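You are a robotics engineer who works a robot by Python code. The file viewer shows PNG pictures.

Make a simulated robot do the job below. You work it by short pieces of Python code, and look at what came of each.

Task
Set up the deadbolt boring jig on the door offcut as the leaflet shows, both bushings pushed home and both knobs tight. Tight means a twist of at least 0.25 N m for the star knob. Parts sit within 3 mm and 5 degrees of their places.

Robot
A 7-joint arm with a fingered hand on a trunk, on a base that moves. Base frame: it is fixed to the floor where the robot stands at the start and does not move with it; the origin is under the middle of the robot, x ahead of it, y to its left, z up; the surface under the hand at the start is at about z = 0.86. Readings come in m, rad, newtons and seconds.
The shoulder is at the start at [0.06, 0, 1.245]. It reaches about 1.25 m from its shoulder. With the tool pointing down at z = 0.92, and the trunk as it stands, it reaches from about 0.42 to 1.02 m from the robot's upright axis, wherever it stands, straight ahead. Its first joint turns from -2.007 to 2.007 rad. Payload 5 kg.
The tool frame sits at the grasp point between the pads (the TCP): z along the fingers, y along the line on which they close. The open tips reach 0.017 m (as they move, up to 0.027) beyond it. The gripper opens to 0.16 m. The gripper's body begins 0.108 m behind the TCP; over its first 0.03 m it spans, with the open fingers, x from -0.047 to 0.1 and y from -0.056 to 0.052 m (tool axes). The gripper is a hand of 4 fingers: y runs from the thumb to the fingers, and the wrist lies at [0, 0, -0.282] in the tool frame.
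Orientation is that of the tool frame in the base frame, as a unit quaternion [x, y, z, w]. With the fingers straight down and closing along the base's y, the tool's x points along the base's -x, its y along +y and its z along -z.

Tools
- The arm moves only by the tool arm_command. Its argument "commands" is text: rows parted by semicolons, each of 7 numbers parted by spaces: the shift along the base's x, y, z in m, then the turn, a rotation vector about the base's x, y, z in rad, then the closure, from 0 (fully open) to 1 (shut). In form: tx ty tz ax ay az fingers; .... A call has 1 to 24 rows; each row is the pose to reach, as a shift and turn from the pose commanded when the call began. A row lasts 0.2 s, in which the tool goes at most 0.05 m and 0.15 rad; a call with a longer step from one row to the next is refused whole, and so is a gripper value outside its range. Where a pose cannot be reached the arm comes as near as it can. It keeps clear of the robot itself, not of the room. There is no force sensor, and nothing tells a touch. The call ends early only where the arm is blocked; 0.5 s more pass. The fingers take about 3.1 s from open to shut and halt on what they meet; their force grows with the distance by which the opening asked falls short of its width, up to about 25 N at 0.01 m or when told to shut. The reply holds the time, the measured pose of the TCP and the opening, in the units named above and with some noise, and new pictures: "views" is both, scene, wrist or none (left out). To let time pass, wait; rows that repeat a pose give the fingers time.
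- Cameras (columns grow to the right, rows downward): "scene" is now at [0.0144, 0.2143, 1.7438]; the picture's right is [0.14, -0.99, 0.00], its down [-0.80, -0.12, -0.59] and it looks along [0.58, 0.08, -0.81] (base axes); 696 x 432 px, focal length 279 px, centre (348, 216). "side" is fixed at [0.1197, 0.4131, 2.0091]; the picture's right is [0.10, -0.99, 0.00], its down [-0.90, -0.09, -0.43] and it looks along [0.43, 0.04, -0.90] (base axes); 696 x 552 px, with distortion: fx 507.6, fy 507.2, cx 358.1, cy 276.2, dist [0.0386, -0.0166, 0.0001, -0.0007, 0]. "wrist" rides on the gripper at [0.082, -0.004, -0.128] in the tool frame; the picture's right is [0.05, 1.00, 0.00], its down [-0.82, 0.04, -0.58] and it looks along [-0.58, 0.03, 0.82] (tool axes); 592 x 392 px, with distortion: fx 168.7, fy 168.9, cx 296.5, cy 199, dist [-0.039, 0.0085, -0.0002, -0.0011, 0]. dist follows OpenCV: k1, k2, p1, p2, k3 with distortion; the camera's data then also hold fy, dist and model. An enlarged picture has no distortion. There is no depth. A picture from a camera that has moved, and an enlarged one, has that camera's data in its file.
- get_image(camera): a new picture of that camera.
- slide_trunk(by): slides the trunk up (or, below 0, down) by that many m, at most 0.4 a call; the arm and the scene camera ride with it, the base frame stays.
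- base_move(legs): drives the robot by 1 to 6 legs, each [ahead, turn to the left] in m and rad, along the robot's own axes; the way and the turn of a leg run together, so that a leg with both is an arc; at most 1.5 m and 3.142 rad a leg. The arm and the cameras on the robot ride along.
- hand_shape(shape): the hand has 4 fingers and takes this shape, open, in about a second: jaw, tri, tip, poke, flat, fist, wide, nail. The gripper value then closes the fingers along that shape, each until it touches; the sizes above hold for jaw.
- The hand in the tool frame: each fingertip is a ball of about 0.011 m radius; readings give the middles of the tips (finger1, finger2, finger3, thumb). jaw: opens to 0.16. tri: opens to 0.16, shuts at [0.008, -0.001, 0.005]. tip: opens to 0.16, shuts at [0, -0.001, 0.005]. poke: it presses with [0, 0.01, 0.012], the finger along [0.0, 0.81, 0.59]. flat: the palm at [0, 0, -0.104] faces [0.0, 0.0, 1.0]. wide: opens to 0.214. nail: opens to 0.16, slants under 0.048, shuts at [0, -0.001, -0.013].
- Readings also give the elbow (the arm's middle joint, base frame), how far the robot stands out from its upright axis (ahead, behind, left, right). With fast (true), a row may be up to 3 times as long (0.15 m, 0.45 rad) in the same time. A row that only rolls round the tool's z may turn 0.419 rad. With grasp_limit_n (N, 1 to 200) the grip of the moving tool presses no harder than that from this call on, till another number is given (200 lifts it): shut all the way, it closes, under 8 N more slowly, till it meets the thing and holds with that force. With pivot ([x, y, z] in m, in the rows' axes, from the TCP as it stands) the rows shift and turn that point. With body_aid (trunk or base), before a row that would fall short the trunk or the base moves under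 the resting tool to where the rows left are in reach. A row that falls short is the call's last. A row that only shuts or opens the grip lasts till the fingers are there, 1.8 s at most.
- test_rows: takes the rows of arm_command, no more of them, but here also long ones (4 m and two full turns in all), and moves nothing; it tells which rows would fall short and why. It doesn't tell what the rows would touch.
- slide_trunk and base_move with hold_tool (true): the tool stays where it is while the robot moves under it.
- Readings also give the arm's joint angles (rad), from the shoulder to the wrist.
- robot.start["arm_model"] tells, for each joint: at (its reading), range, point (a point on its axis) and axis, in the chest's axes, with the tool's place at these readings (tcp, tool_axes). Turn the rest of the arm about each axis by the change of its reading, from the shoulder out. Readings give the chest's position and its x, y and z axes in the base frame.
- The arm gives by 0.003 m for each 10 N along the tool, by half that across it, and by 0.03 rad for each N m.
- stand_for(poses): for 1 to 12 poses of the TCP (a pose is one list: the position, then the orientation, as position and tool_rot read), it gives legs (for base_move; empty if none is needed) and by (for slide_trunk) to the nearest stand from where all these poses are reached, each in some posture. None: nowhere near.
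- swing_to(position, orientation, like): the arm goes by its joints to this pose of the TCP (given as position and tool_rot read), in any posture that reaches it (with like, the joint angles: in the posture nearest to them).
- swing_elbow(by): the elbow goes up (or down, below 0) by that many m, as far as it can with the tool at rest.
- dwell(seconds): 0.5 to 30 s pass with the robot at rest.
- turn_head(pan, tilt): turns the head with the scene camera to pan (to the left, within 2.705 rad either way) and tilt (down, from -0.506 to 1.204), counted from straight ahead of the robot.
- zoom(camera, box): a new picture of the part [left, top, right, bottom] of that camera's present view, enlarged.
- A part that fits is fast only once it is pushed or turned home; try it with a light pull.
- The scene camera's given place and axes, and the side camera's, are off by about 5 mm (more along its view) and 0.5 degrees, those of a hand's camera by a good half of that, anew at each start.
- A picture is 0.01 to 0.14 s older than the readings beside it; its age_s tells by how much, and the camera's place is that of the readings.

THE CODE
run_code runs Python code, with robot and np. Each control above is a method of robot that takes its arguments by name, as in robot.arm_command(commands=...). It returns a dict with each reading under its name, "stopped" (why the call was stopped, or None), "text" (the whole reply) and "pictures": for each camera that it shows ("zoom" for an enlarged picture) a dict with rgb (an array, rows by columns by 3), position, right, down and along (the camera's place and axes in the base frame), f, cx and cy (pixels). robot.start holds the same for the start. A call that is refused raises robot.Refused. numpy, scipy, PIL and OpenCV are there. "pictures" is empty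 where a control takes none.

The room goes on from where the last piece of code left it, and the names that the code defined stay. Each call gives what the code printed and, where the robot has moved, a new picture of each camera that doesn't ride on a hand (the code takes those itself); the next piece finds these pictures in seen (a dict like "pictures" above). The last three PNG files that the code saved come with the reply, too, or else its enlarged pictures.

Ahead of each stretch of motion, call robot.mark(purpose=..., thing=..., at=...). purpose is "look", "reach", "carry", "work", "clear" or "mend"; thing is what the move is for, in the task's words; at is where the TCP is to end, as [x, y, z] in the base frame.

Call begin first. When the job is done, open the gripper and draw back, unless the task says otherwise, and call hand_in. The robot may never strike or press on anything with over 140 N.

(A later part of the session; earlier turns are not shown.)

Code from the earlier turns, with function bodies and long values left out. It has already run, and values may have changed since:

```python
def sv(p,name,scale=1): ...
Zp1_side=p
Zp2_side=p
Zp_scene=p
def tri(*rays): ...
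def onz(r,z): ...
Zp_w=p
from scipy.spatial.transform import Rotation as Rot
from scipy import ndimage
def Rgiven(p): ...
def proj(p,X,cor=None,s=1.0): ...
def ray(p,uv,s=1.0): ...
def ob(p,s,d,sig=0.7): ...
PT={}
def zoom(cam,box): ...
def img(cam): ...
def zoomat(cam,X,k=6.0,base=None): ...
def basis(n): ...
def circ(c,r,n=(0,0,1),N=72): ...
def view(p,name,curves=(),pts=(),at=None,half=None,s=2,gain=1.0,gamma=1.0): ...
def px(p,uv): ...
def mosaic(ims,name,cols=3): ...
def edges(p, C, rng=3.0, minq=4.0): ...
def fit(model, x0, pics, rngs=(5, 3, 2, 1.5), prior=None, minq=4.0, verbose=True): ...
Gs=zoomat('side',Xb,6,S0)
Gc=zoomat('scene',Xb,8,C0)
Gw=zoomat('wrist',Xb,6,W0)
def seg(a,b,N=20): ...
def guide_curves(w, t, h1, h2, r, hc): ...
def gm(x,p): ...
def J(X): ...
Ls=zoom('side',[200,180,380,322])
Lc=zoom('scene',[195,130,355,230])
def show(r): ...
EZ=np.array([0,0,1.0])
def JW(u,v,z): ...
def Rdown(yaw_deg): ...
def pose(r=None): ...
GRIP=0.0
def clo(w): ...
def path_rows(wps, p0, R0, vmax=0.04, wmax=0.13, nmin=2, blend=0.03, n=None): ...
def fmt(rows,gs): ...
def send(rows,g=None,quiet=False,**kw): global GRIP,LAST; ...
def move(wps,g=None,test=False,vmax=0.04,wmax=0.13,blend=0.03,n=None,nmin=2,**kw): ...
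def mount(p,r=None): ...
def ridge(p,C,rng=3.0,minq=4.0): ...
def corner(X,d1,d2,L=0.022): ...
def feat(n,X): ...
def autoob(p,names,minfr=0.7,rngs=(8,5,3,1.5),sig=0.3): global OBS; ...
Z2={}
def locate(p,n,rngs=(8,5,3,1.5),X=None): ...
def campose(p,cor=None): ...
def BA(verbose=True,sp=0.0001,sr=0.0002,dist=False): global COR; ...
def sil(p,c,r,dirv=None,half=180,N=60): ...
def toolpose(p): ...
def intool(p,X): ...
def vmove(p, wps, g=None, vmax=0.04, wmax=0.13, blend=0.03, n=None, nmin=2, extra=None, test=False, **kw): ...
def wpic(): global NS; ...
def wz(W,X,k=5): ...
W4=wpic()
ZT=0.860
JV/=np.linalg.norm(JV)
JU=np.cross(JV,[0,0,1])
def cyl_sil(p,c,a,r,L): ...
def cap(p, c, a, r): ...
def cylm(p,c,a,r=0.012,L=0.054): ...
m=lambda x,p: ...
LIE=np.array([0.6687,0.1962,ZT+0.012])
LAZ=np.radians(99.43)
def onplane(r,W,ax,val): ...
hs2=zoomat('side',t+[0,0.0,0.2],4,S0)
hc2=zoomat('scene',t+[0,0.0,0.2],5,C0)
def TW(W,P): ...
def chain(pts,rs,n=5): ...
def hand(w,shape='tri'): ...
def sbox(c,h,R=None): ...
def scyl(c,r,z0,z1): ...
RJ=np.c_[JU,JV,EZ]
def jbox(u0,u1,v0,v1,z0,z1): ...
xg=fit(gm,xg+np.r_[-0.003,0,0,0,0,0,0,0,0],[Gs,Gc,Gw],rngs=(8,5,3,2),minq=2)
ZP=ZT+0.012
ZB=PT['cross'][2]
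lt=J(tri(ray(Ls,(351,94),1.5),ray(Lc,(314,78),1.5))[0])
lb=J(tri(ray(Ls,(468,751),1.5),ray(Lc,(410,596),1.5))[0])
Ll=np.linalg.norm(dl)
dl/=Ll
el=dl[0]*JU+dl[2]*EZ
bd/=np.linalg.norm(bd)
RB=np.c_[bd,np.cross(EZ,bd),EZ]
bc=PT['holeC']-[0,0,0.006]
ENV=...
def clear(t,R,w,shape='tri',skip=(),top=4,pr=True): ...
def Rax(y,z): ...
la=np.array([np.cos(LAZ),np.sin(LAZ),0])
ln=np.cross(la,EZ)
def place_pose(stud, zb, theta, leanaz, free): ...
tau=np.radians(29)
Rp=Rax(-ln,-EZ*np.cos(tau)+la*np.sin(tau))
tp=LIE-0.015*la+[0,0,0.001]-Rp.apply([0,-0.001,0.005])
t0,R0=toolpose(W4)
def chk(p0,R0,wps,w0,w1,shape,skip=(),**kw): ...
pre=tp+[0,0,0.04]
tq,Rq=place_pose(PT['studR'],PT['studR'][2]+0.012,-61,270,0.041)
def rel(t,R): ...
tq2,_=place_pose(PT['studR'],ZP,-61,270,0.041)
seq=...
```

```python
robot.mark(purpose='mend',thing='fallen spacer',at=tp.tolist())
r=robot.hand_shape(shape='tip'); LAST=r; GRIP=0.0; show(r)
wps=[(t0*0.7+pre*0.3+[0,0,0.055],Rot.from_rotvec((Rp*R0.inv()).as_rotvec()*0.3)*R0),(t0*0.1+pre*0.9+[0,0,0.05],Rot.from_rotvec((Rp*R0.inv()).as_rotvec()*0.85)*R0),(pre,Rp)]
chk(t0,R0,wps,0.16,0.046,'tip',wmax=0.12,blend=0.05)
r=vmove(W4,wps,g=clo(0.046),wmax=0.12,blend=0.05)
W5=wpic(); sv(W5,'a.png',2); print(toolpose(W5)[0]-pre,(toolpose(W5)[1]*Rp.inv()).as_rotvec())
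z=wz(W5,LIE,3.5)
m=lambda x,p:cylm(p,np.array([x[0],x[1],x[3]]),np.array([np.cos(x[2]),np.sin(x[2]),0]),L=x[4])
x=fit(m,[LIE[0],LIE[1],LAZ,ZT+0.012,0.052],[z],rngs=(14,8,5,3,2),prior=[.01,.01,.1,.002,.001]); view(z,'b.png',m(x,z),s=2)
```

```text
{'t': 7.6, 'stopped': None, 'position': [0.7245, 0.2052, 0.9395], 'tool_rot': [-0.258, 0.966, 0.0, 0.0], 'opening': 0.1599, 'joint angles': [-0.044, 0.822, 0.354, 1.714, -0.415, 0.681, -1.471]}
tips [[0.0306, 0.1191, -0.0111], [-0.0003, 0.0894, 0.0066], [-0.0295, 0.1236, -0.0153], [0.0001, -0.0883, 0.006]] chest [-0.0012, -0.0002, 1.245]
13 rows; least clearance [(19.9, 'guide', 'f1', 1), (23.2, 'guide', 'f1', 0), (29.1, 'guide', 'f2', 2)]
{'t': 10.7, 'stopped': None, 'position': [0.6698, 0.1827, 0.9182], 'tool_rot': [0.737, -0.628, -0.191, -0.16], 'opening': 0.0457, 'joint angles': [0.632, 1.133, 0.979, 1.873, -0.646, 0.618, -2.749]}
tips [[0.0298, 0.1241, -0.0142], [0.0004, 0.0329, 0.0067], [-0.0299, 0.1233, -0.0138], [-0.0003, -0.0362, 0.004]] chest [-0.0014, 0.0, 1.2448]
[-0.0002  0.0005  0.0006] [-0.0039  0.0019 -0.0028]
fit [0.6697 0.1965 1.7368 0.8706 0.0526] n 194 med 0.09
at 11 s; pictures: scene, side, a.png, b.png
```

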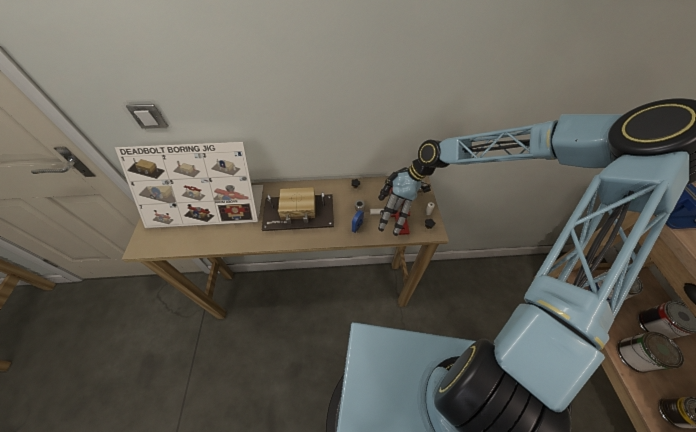

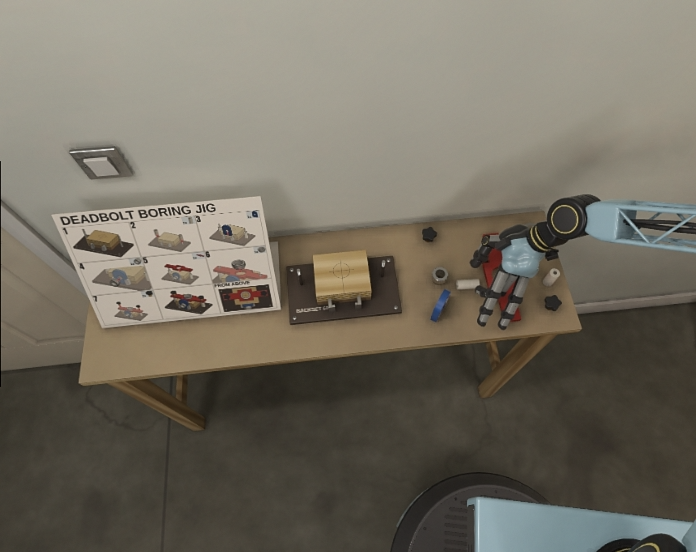

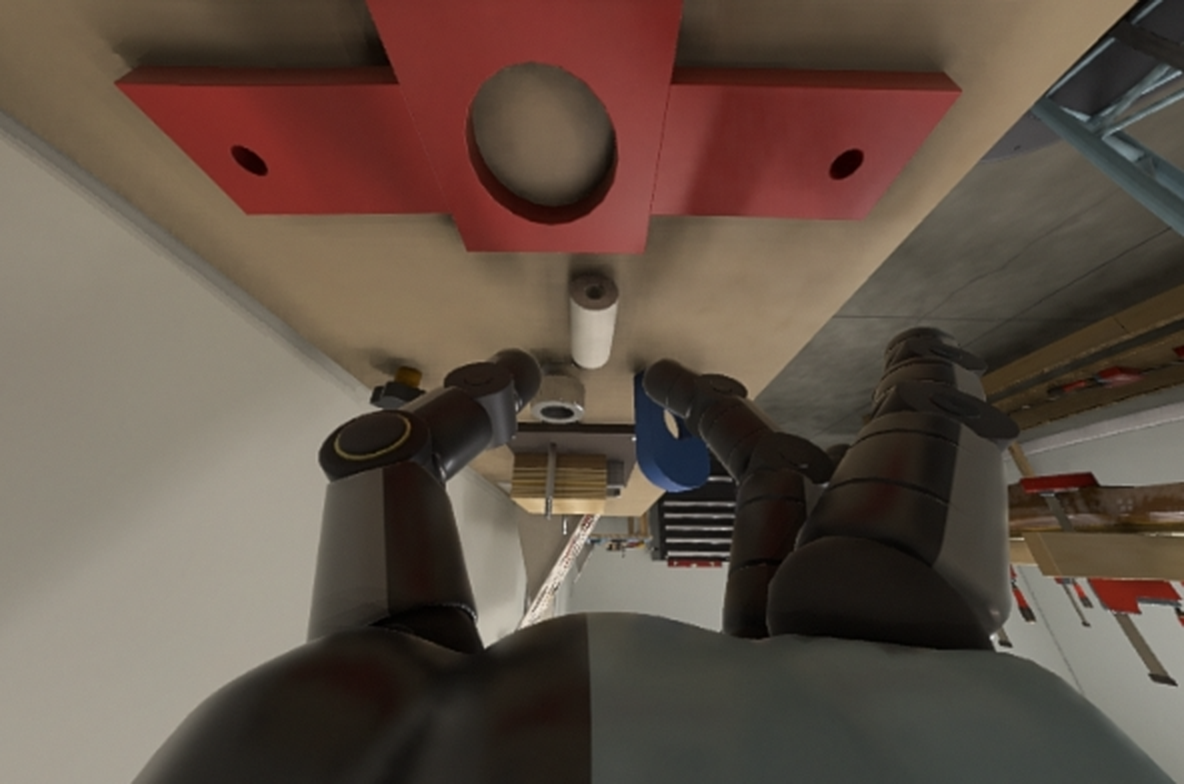

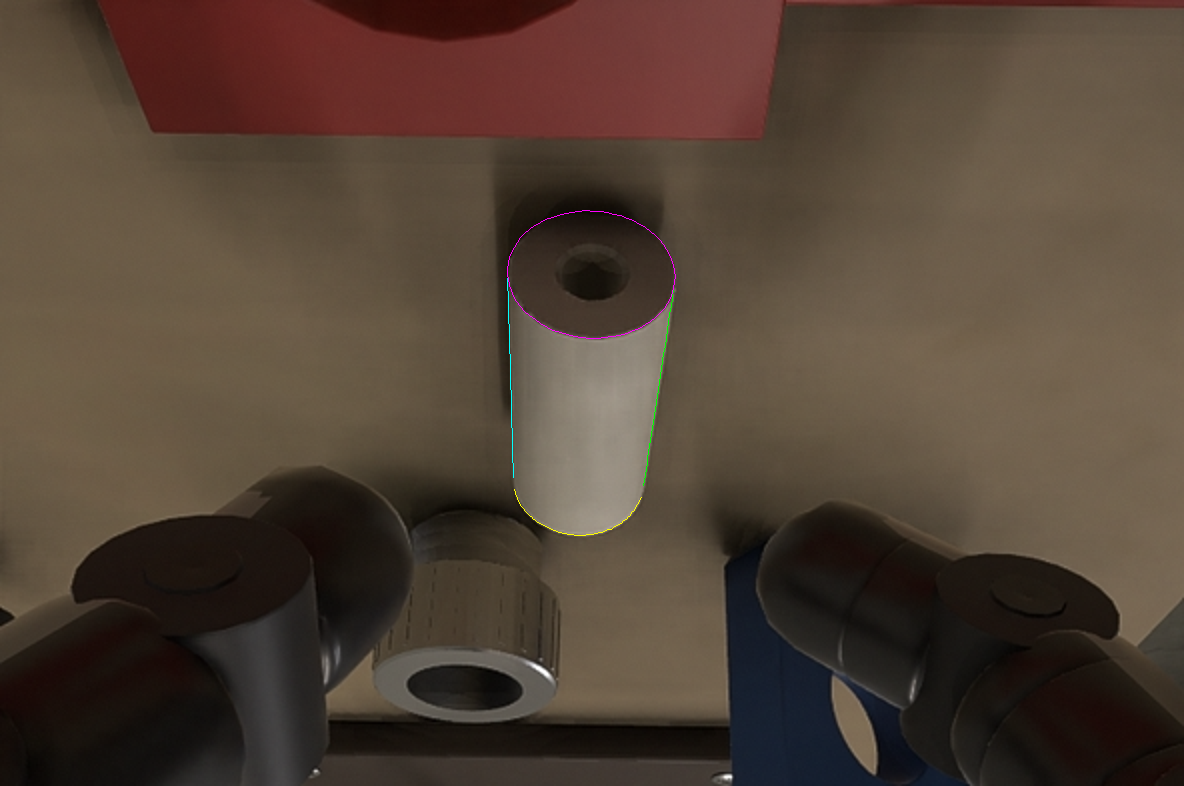

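```python
LIE=np.array([x[0],x[1],x[3]]); 
z6=wz(W5,LIE-0.026*la,6)
S0=img('side'); C0=img('scene'); zs=zoomat('side',LIE,6,S0)
ims=[view(z6,None,at=LIE-0.026*la,half=85,s=3.2,gamma=0.55),view(Z2['sp1'],None,at=PT['sp1_old'],half=70,s=3.9,gamma=1.5,gain=1.5),view(Z2['sp2'],None,at=(300,100),half=100,s=2.7,gamma=1.5,gain=1.5),view(zs,None,at=LIE+0.026*la,half=45,s=6,gamma=0.7)]
mosaic(ims,'a.png',2); print(LAST['elbow'])
```

```text
[0.455, -0.2417, 1.4352]
at 11 s; pictures: a.png
```

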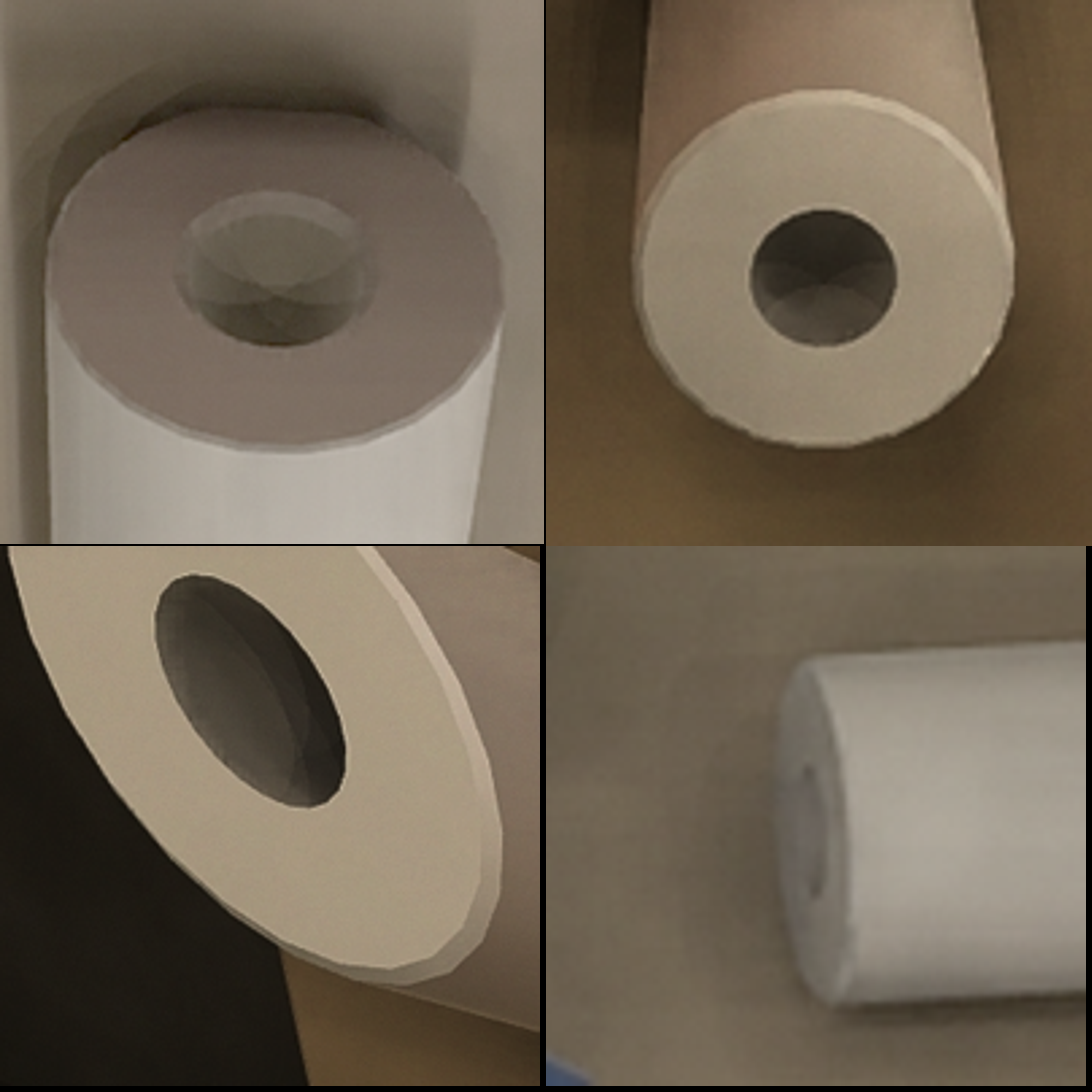

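```python
la=np.array([np.cos(x[2]),np.sin(x[2]),0]); ln=np.cross(la,EZ); LIE=np.array([0.6692,0.1964,ZT+0.012])
for nm,y in(('A',-ln),('B',ln)):
    for tau in(-10,-15,-20,-25,-30):
      for s in (0.012,0.006,0,-0.005):
        zt=-EZ*np.cos(np.radians(tau))+la*np.sin(np.radians(tau)); R=Rax(y,zt); t=LIE+s*la+[0,0,0.001]-R.apply([0,-0.001,0.005])
        o=[q for q in clear(t,R,0.04,'tip',pr=False) if not(q[1]=='table' and q[2] in('f2','th'))]
        if o[0][0]>3: print(nm,tau,s,o[:3])
for theta,free in((-65,0.026),(-70,0.026),(-70,0.032),(-75,0.032)):
    for az in (265,270,275,280,285,290):
        best=None
        for h in np.arange(0.07,-0.001,-0.005):
            o=clear(*place_pose(PT['studR'],ZP+h,theta,az,free),0.034,'tip',skip=('studR',),pr=False)
            if o[0][0]<5: break
            best=h
        print(theta,free,az,'lowest',best and round(best*1000),o[:2])
```

```text
A -10 0.006 [(4.6, 'guide', 'f3'), (16.3, 'table', 'f3'), (23.3, 'guide', 'f2')]
A -10 0 [(8.2, 'guide', 'f3'), (16.3, 'table', 'f3'), (26.7, 'table', 'f1')]
A -10 -0.005 [(11.6, 'guide', 'f3'), (16.3, 'table', 'f3'), (26.7, 'table', 'f1')]
A -15 -0.005 [(4.0, 'guide', 'f3'), (13.4, 'table', 'f3'), (26.2, 'guide', 'palm')]
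B -10 0.012 [(4.5, 'knob1', 'f1'), (16.3, 'table', 'f1'), (17.0, 'guide', 'th')]
B -10 0.006 [(10.1, 'knob1', 'f1'), (16.3, 'table', 'f1'), (22.3, 'guide', 'th')]
B -10 0 [(15.6, 'knob1', 'f1'), (16.3, 'table', 'f1'), (26.7, 'table', 'f3')]
B -10 -0.005 [(16.3, 'table', 'f1'), (20.3, 'knob1', 'f1'), (26.7, 'table', 'f3')]
B -15 0.006 [(8.4, 'knob1', 'f1'), (13.4, 'table', 'f1'), (15.0, 'guide', 'th')]
B -15 0 [(13.4, 'table', 'f1'), (13.9, 'knob1', 'f1'), (20.3, 'guide', 'th')]
B -15 -0.005 [(13.4, 'table', 'f1'), (18.4, 'knob1', 'f1'), (24.9, 'guide', 'th')]
B -20 0.006 [(6.6, 'knob1', 'f1'), (7.7, 'guide', 'th'), (10.3, 'table', 'f1')]
B -20 0 [(10.3, 'table', 'f1'), (11.9, 'knob1', 'f1'), (12.8, 'guide', 'th')]
B -20 -0.005 [(10.3, 'table', 'f1'), (16.3, 'knob1', 'f1'), (17.4, 'guide', 'th')]
B -25 0 [(5.5, 'guide', 'th'), (7.2, 'table', 'f1'), (9.8, 'knob1', 'f1')]
B -25 -0.005 [(7.2, 'table', 'f1'), (9.9, 'guide', 'th'), (13.4, 'guide', 'palm')]
-65 0.026 265 lowest 10 [(0.5, 'bushS', 'back'), (10.1, 'guide', 'palm')]
-65 0.026 270 lowest 10 [(0.5, 'bushS', 'back'), (13.1, 'table', 'f3')]
-65 0.026 275 lowest 10 [(3.5, 'bushS', 'back'), (13.1, 'table', 'f3')]
-65 0.026 280 lowest 0 [(8.1, 'table', 'f3'), (10.0, 'bushS', 'back')]
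-65 0.026 285 lowest 0 [(8.1, 'table', 'f3'), (11.6, 'bushS', 'palm')]
-65 0.026 290 lowest None [(-2.9, 'wall', 'wrist'), (15.8, 'wall', 'f3')]
-70 0.026 265 lowest 25 [(2.7, 'bushS', 'back'), (9.5, 'guide', 'palm')]
-70 0.026 270 lowest 25 [(2.7, 'bushS', 'back'), (18.8, 'wall', 'f1')]
-70 0.026 275 lowest 20 [(1.3, 'bushS', 'back'), (15.2, 'bushS', 'palm')]
-70 0.026 280 lowest 5 [(0.2, 'bushS', 'palm'), (5.4, 'table', 'f3')]
-70 0.026 285 lowest 5 [(0.2, 'bushS', 'palm'), (5.4, 'table', 'f3')]
-70 0.026 290 lowest None [(-6.2, 'wall', 'wrist'), (16.4, 'wall', 'f3')]
-70 0.032 265 lowest 20 [(3.7, 'bushS', 'back'), (9.5, 'guide', 'palm')]
-70 0.032 270 lowest 20 [(3.7, 'bushS', 'back'), (18.8, 'wall', 'f1')]
-70 0.032 275 lowest 15 [(2.1, 'bushS', 'back'), (16.2, 'bushS', 'palm')]
-70 0.032 280 lowest 0 [(6.2, 'bushS', 'palm'), (8.2, 'bushS', 'back')]
-70 0.032 285 lowest 0 [(6.2, 'bushS', 'palm'), (11.4, 'table', 'f3')]
-70 0.032 290 lowest None [(-6.2, 'wall', 'wrist'), (16.4, 'wall', 'f3')]
-75 0.032 265 lowest 30 [(1.1, 'bushS', 'back'), (9.2, 'guide', 'palm')]
-75 0.032 270 lowest 30 [(1.1, 'bushS', 'back'), (18.8, 'wall', 'f1')]
-75 0.032 275 lowest 30 [(3.8, 'bushS', 'back'), (16.9, 'wall', 'f3')]
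-75 0.032 280 lowest 15 [(4.7, 'bushS', 'palm'), (7.8, 'bushS', 'back')]
-75 0.032 285 lowest 15 [(4.7, 'bushS', 'palm'), (13.8, 'knob1', 'palm')]
-75 0.032 290 lowest None [(-8.8, 'wall', 'wrist'), (17.1, 'wall', 'f3')]
at 11 s; pictures: none, as the robot has not moved
```

```python
def path_poses(wps,p0,R0,vmax=0.04,wmax=0.13,nmin=2,blend=0.03,n=None):
    P=[np.array(p0,float)]+[np.array(w[0],float) for w in wps]; Rs=[R0]+[w[1] for w in wps]
    L=[max(np.linalg.norm(P[i+1]-P[i])/vmax,(Rs[i+1]*Rs[i].inv()).magnitude()/wmax,1e-6) for i in range(len(P)-1)]
    T=np.r_[0,np.cumsum(L)]; Y=[]; qp=R0.as_quat()
    for t in np.linspace(0,T[-1],400):
        i=min(np.searchsorted(T,t,side='right')-1,len(L)-1); a=(t-T[i])/L[i]
        q=(Rot.from_rotvec(a*(Rs[i+1]*Rs[i].inv()).as_rotvec())*Rs[i]).as_quat(); q=q*np.sign(q@qp); qp=q
        Y.append(np.r_[P[i]+a*(P[i+1]-P[i]),q])
    Y=np.array(Y)
    if len(P)>2 and blend>0:
        k=int(min(170,blend/vmax/T[-1]*400))
        if k>1:
            Yp=np.r_[2*Y[0]-Y[k:0:-1],Y,2*Y[-1]-Y[-2:-k-2:-1]]; Y=ndimage.uniform_filter1d(Yp,2*k+1,axis=0)[k:-k]
    N=n or max(nmin,int(np.ceil(T[-1]+min(2.0,T[-1]))))
    ra=min(2.0,N/2); tt=np.arange(1,N+1,dtype=float); vv=1/(N-ra)
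    s=np.where(tt<ra,vv*tt**2/(2*ra),np.where(tt>N-ra,1-vv*(N-tt)**2/(2*ra),vv*(tt-ra/2)))
    Z=np.array([[np.interp(si*399,np.arange(400),Y[:,j]) for j in range(7)] for si in s])
    return [(z_[:3],Rot.from_quat(z_[3:])) for z_ in Z]
def path_rows(wps,p0,R0,vmax=0.04,wmax=0.13,nmin=2,blend=0.03,n=None):
    return [np.r_[t-p0,(R*R0.inv()).as_rotvec()] for t,R in path_poses(wps,p0,R0,vmax,wmax,nmin,blend,n)]
def Rlean(yaw,ldir,tau): return Rot.from_rotvec(np.cross(EZ,ldir)*np.radians(tau))*Rdown(yaw)   # body leans toward ldir
tau=np.radians(-22); Rp=Rax(ln,-EZ*np.cos(tau)+la*np.sin(tau)); tp=LIE-0.002*la+[0,0,0.001]-Rp.apply([0,-0.001,0.005])
t0,R0=toolpose(W5); pre=tp+[0,0,0.035]-0.008*la
yA=np.degrees(x[2]); print((Rlean(yA,la,-29)*R0.inv()).magnitude(),(Rlean(yA-180,la,22)*Rp.inv()).magnitude())
def mid(a,h): return (t0*(1-a)+pre*a+[0,0,h],Rlean(yA-180*a,la,-29+51*a))
wps=[mid(0.17,0.06),mid(0.35,0.08),mid(0.6,0.08),mid(0.83,0.045),(pre,Rp)]
rows=chk(t0,R0,wps,0.046,0.046,'tip',wmax=0.149,blend=0.05)
print(max((Rot.from_rotvec(b[3:])*Rot.from_rotvec(a[3:]).inv()).magnitude() for a,b in zip(rows,rows[1:])))
print(robot.test_rows(commands=fmt(rows[:24],[GRIP]*24))['text'])
```

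```text
0.006111954863983881 3.9252311467094367e-17
24 rows; least clearance [(29.6, 'knob1', 'f1', 21), (30.6, 'knob1', 'f1', 22), (32.0, 'knob1', 'f1', 23)]
0.14796397046743506
every row is in reach
fingertips at the last pose, as now bent (base frame): [[0.788, 0.243, 0.914], [0.705, 0.193, 0.907], [0.798, 0.188, 0.937], [0.636, 0.182, 0.909]]
at 11 s; pictures: scene, side
```

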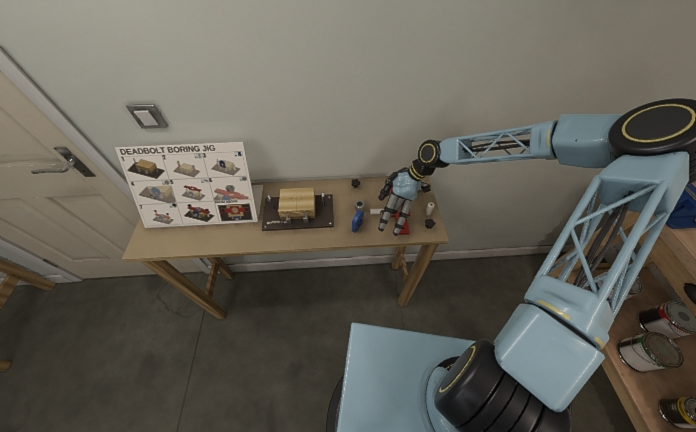

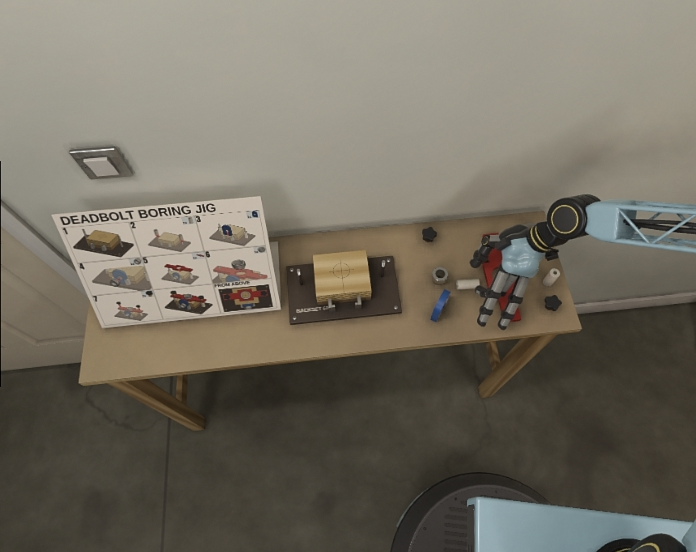

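```python
def survey(W,names,k=4,minfr=0.7,sig=0.7,name='c.png'):
    ims=[]
    for n in names:
        uv=proj(W,PT[n]); o,R=campose(W)
        if not(5<uv[0]<587 and 5<uv[1]<387) or (PT[n]-o)@R[:,2]<0.02: continue
        ppm=W['f']/((PT[n]-o)@R[:,2]); rad={'holeC':0.035,'bushL':0.03,'cross':0.035}.get(n,0.025)
        z=wz(W,PT[n],float(np.clip(150/(ppm*rad),2,k))); pm=z['f']/((PT[n]-o)@R[:,2])/1000
        autoob(z,[n],minfr=minfr,rngs=(3.0*pm,2*pm,1*pm,0.5*pm,2),sig=sig)
        q=locate(z,n,(3.0*pm,2*pm,1*pm,0.5*pm,2))
        ims.append(view(z,None,feat(n,q[2]) if q else [],s=0.7,gamma=0.7))
    if ims and name: mosaic(ims,name,3)
survey(W5,['hole1','hole2','holeC','bushS','blkFR','blkBR'])
BA(False,0.001,0.002,True)
robot.mark(purpose='mend',thing='fallen spacer',at=tp.tolist())
r=send(rows); print(r['elbow'])
W6=wpic(); sv(W6,'a.png',2); print(toolpose(W6)[0]-pre,(toolpose(W6)[1]*Rp.inv()).as_rotvec())
z=wz(W6,LIE,3.5)
x=fit(m,[LIE[0],LIE[1],LAZ,ZT+0.012,0.0526],[z],rngs=(14,8,5,3,2),prior=[.01,.01,.1,.002,.001]); view(z,'b.png',m(x,z),s=2,gamma=0.7)
```

```text
wrist hole1 fr 0.95 d mm [ 0.78 -1.14] 
  wrist hole2 fr 0.97 d mm [ 1.67 -1.27] 
  wrist holeC fr 0.93 d mm [ 1.2  -1.16] 
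  wrist bushS fr 1.00 d mm [ 1.26 -2.33] 
  wrist blkFR fr 0.96 d mm [ 2.08 -4.93] 
  wrist blkBR fr 0.94 d mm [ 1.42 -4.22] 
cost 18.9 studs 0.1999675373536855 holes 0.2000027464872007 tab z 0.8594311802723829 sp1 [0.6736 0.198  0.9134]
   wrist [-1.29 -1.1   0.29  4.22  2.28  0.43] [1.  1.6 1.6 1.5 2.  2.2]
   0 [-0.6   0.4   0.41  0.7   0.98  1.72] [0.9 0.8 0.7 1.4 1.5 1.3]
   1 [ 0.7  -0.59 -0.55 -0.48 -0.17 -1.05] [0.7 0.7 0.6 1.3 1.5 1.3]
   4 [-0.13  0.08  0.02  0.02  0.41 -0.17] [0.9 0.9 0.7 1.6 1.6 1.3]
{'t': 16.2, 'stopped': None, 'position': [0.6723, 0.1892, 0.9113], 'tool_rot': [0.633, 0.75, -0.125, 0.147], 'opening': 0.0456, 'joint angles': [-0.705, 0.859, -0.328, 1.791, -0.201, 0.653, 0.473]}
tips [[0.0298, 0.1241, -0.0142], [0.0004, 0.0329, 0.0067], [-0.0299, 0.1233, -0.0138], [-0.0003, -0.0362, 0.004]] chest [-0.0012, 0.0, 1.2448]
[0.3769, 0.2503, 1.538]
[ 0.0016 -0.0013 -0.002 ] [-0.0036  0.0035  0.0001]
fit [0.6679 0.1966 1.7341 0.8708 0.0522] n 187 med 0.09
at 16 s; pictures: scene, side, c.png, a.png, b.png
```

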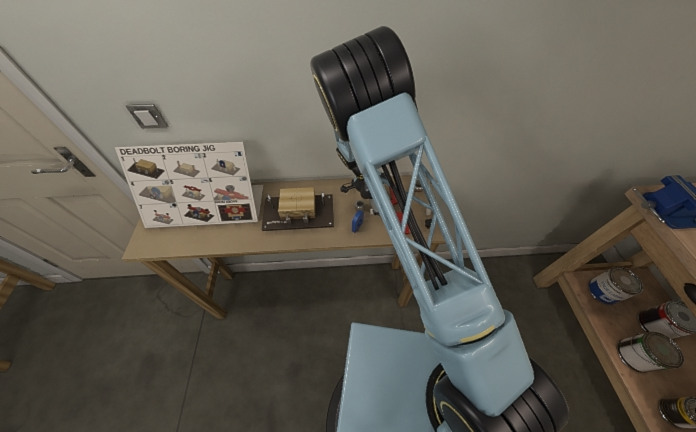

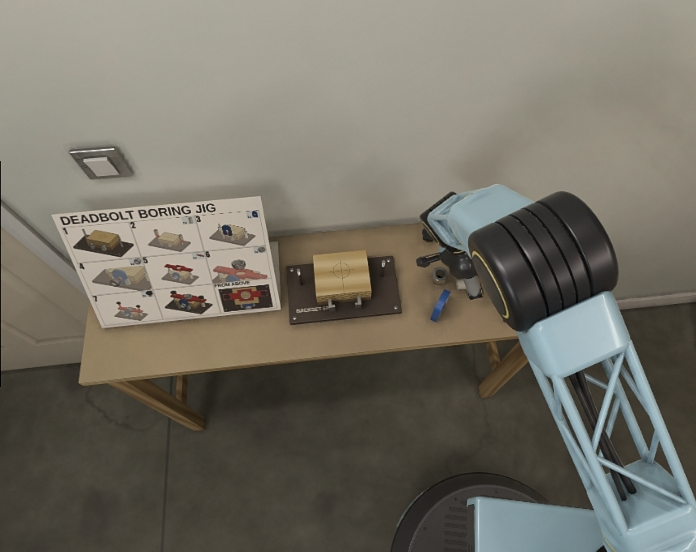

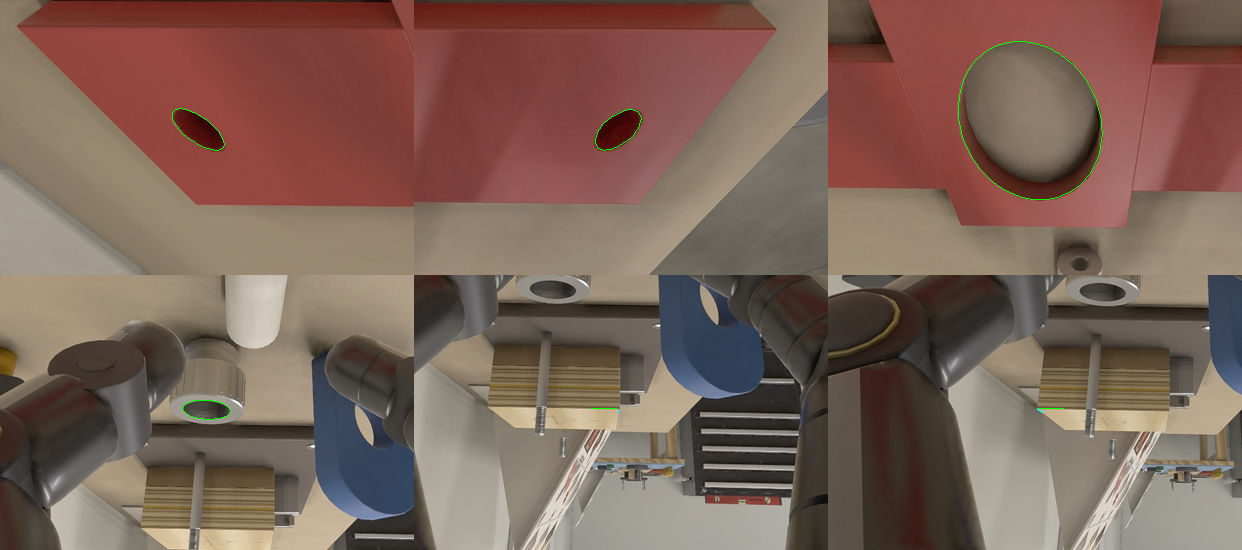

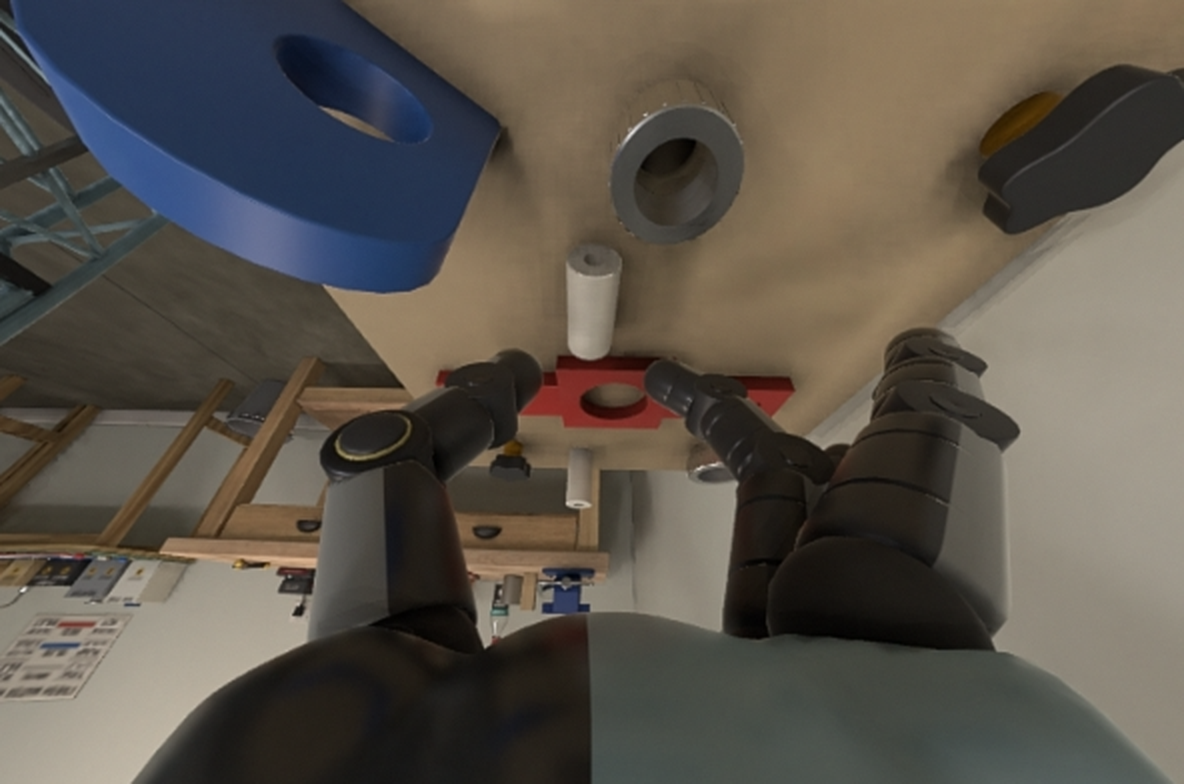

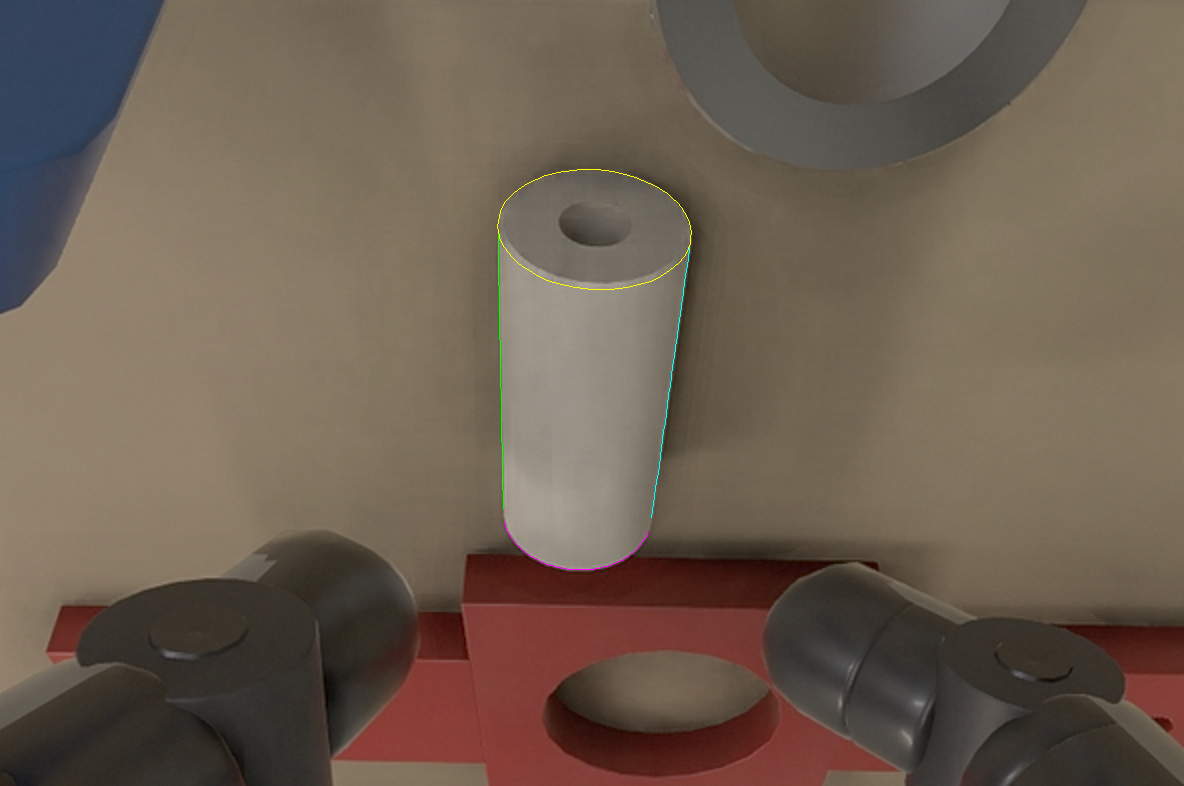

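```python
survey(W6,['bushS','holeC'],name=None)
Lm=np.array([x[0],x[1],x[3]]); tp=Lm+[0,0,0.0012]-Rp.apply([0,-0.001,0.005])
clear(tp,Rp,0.04,'tip',top=6)
r=vmove(W6,[(tp,Rp)],g=clo(0.040),vmax=0.012)
W7=wpic(); z=wz(W7,Lm,3.5); print(toolpose(W7)[0]-tp)
x=fit(m,x,[z],rngs=(14,8,5,3,2),prior=[.01,.01,.1,.002,.001]); view(z,'b.png',m(x,z),s=2,gamma=0.7); print(intool(z,[x[0],x[1],x[3]]))
```

```text
wrist bushS fr 0.89 d mm [-1.37 -0.4 ] 
  wrist holeC fr 0.99 d mm [-1.54  0.03] 
[(-0.2, 'table', 'f2'), (0.2, 'table', 'th'), (8.1, 'table', 'f1'), (9.6, 'guide', 'th'), (11.2, 'knob1', 'f1'), (16.4, 'guide', 'palm')]
{'t': 17.8, 'stopped': None, 'position': [0.6674, 0.2019, 0.8805], 'tool_rot': [0.634, 0.75, -0.122, 0.146], 'opening': 0.0407, 'joint angles': [-0.719, 0.909, -0.319, 1.78, -0.192, 0.613, 0.499]}
tips [[0.0298, 0.121, -0.012], [0.0002, 0.03, 0.0065], [-0.0297, 0.1245, -0.0153], [-0.001, -0.0335, 0.0037]] chest [-0.0015, -0.0002, 1.2448]
[-0.0004  0.0017  0.0021]
fit [0.6685 0.1967 1.7331 0.8706 0.0523] n 204 med 0.11
[-0.0003 -0.0004  0.0089]
at 18 s; pictures: scene, side, b.png
```

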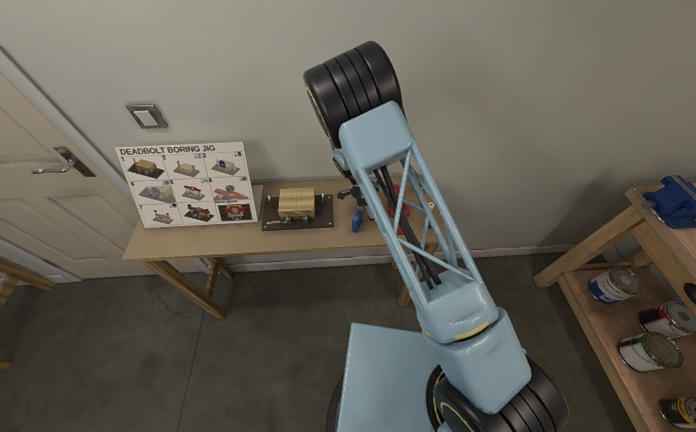

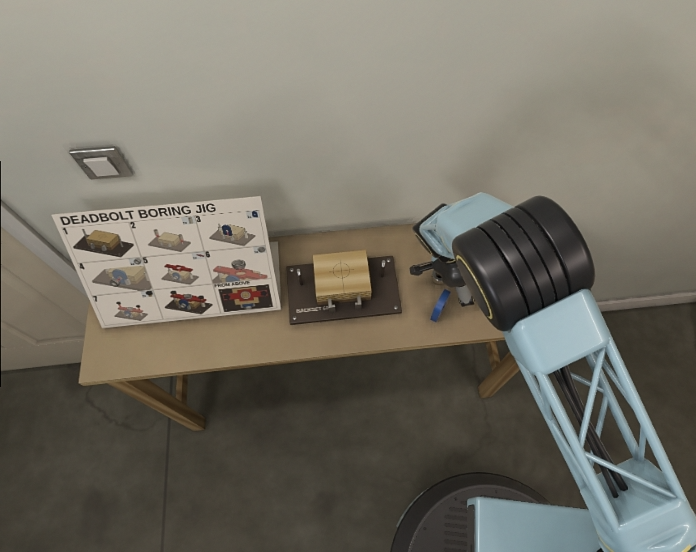

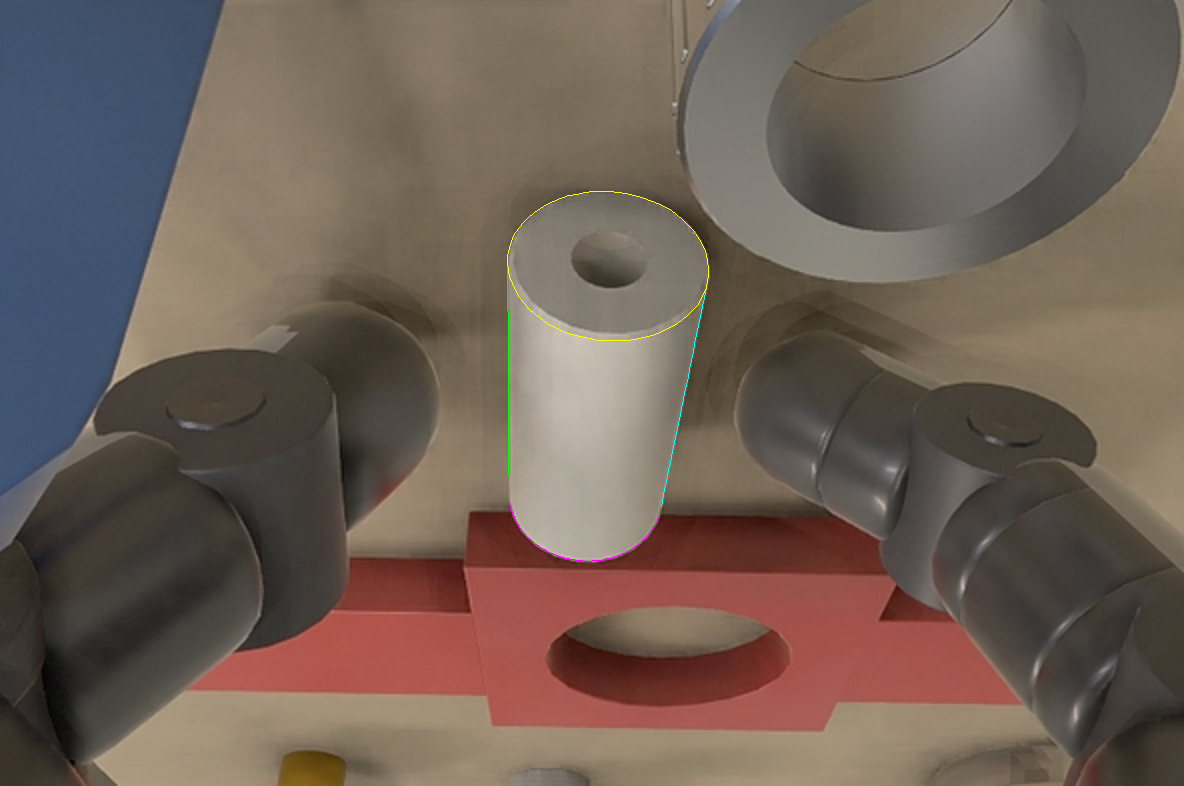

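```python
r=send([[0.0003,-0.0003,-0.002,0,0,0]]*2,[clo(0.034),clo(0.014)],grasp_limit_n=14)
W8=wpic(); z=wz(W8,Lm,3.5); print(toolpose(W8)[0]-tp)
x=fit(m,x,[z],rngs=(14,8,5,3,2),prior=[.01,.01,.1,.002,.001]); view(z,'b.png',m(x,z),s=2,gamma=0.7); print(intool(z,[x[0],x[1],x[3]]))
```

```text
{'t': 19.1, 'stopped': None, 'position': [0.6679, 0.202, 0.8799], 'tool_rot': [0.634, 0.75, -0.122, 0.144], 'opening': 0.0257, 'joint angles': [-0.714, 0.911, -0.316, 1.778, -0.19, 0.614, 0.496]}
tips [[0.0301, 0.1074, -0.001], [0.0001, 0.0161, 0.0034], [-0.0296, 0.1036, -0.0002], [-0.0002, -0.0241, 0.002]] chest [-0.0019, -0.0003, 1.2448]
[-0.0006  0.0023  0.001 ]
fit [0.6646 0.1967 1.7777 0.87   0.0522] n 184 med 0.1
[-0.0005 -0.0041  0.0084]
at 19 s; pictures: scene, side, b.png
```

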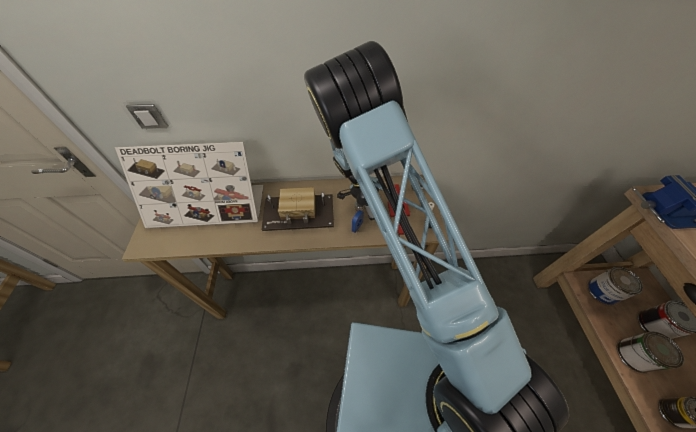

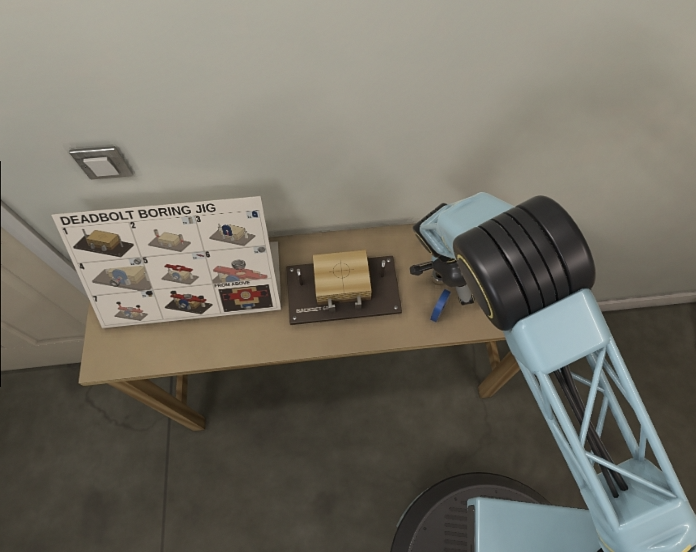

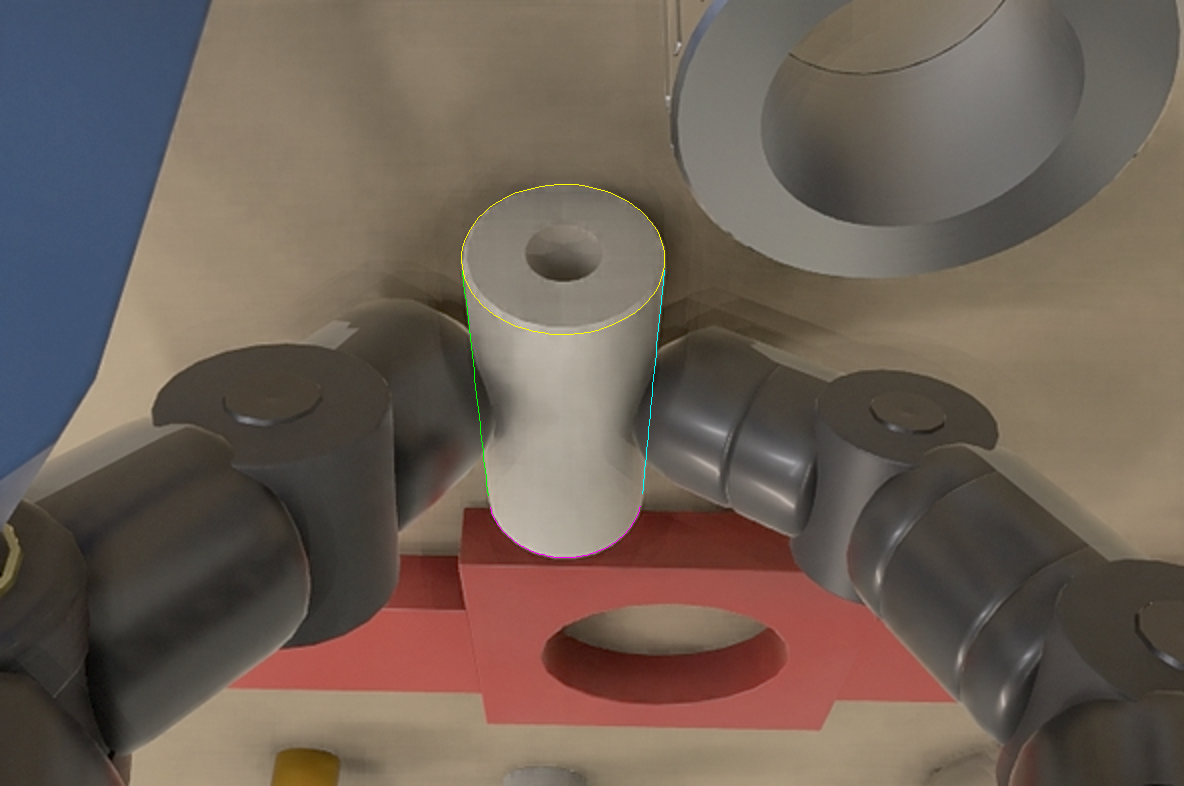

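```python
robot.mark(purpose='carry',thing='spacer',at=(PT['studR']+[0,0,0.04]).tolist())
t0,R0=toolpose(W8)
r=vmove(W8,[(t0+[0,0,0.04]-0.004*la,R0)],vmax=0.015)
def held_cyl(W,c0,a0,r=0.012,L=0.0523,k=3.5,name='b.png',extra=()):
    # c0,a0 in the tool frame
    t,R=toolpose(W); z=wz(W,t+R.apply(c0),k); e1,e2=basis(a0)
    def un(x): a=np.array(a0)+x[3]*e1+x[4]*e2; return x[:3],a/np.linalg.norm(a)
    def mm(x,p): c,a=un(x); return cylm(p,t+R.apply(c),R.apply(a),r,L)
    x=fit(mm,np.r_[c0,0,0],[z]+list(extra),rngs=(14,8,5,3,2),prior=[.005]*3+[.1,.1]); view(z,name,mm(x,z),s=2,gamma=0.7)
    c,a=un(x); print('in tool',c,a,'theta',np.degrees(np.arctan2(a[0],a[2]))); return c,a
c_in=intool(W8,[x[0],x[1],x[3]]); a_in=toolpose(W8)[1].inv().apply([-np.cos(x[2]),-np.sin(x[2]),0]); print(c_in,a_in)
W9=wpic(); c_in,a_in=held_cyl(W9,c_in,a_in)
```

```text
{'t': 20.5, 'stopped': None, 'position': [0.6686, 0.1965, 0.915], 'tool_rot': [0.635, 0.75, -0.12, 0.146], 'opening': 0.0231, 'joint angles': [-0.716, 0.846, -0.326, 1.801, -0.199, 0.646, 0.48]}
tips [[0.0294, 0.0949, 0.005], [0.0005, 0.0169, 0.0046], [-0.0301, 0.0932, 0.0053], [-0.0002, -0.0241, 0.002]] chest [-0.0012, 0.0, 1.2448]
[-0.0005 -0.0041  0.0084] [-0.9287  0.0392  0.3687]
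fit [-0.0006 -0.0034  0.0099 -0.0077  0.0173] n 180 med 0.11
in tool [-0.0006 -0.0034  0.0099] [-0.9264  0.0219  0.376 ] theta -67.90813043679891
at 21 s; pictures: scene, side, b.png
```

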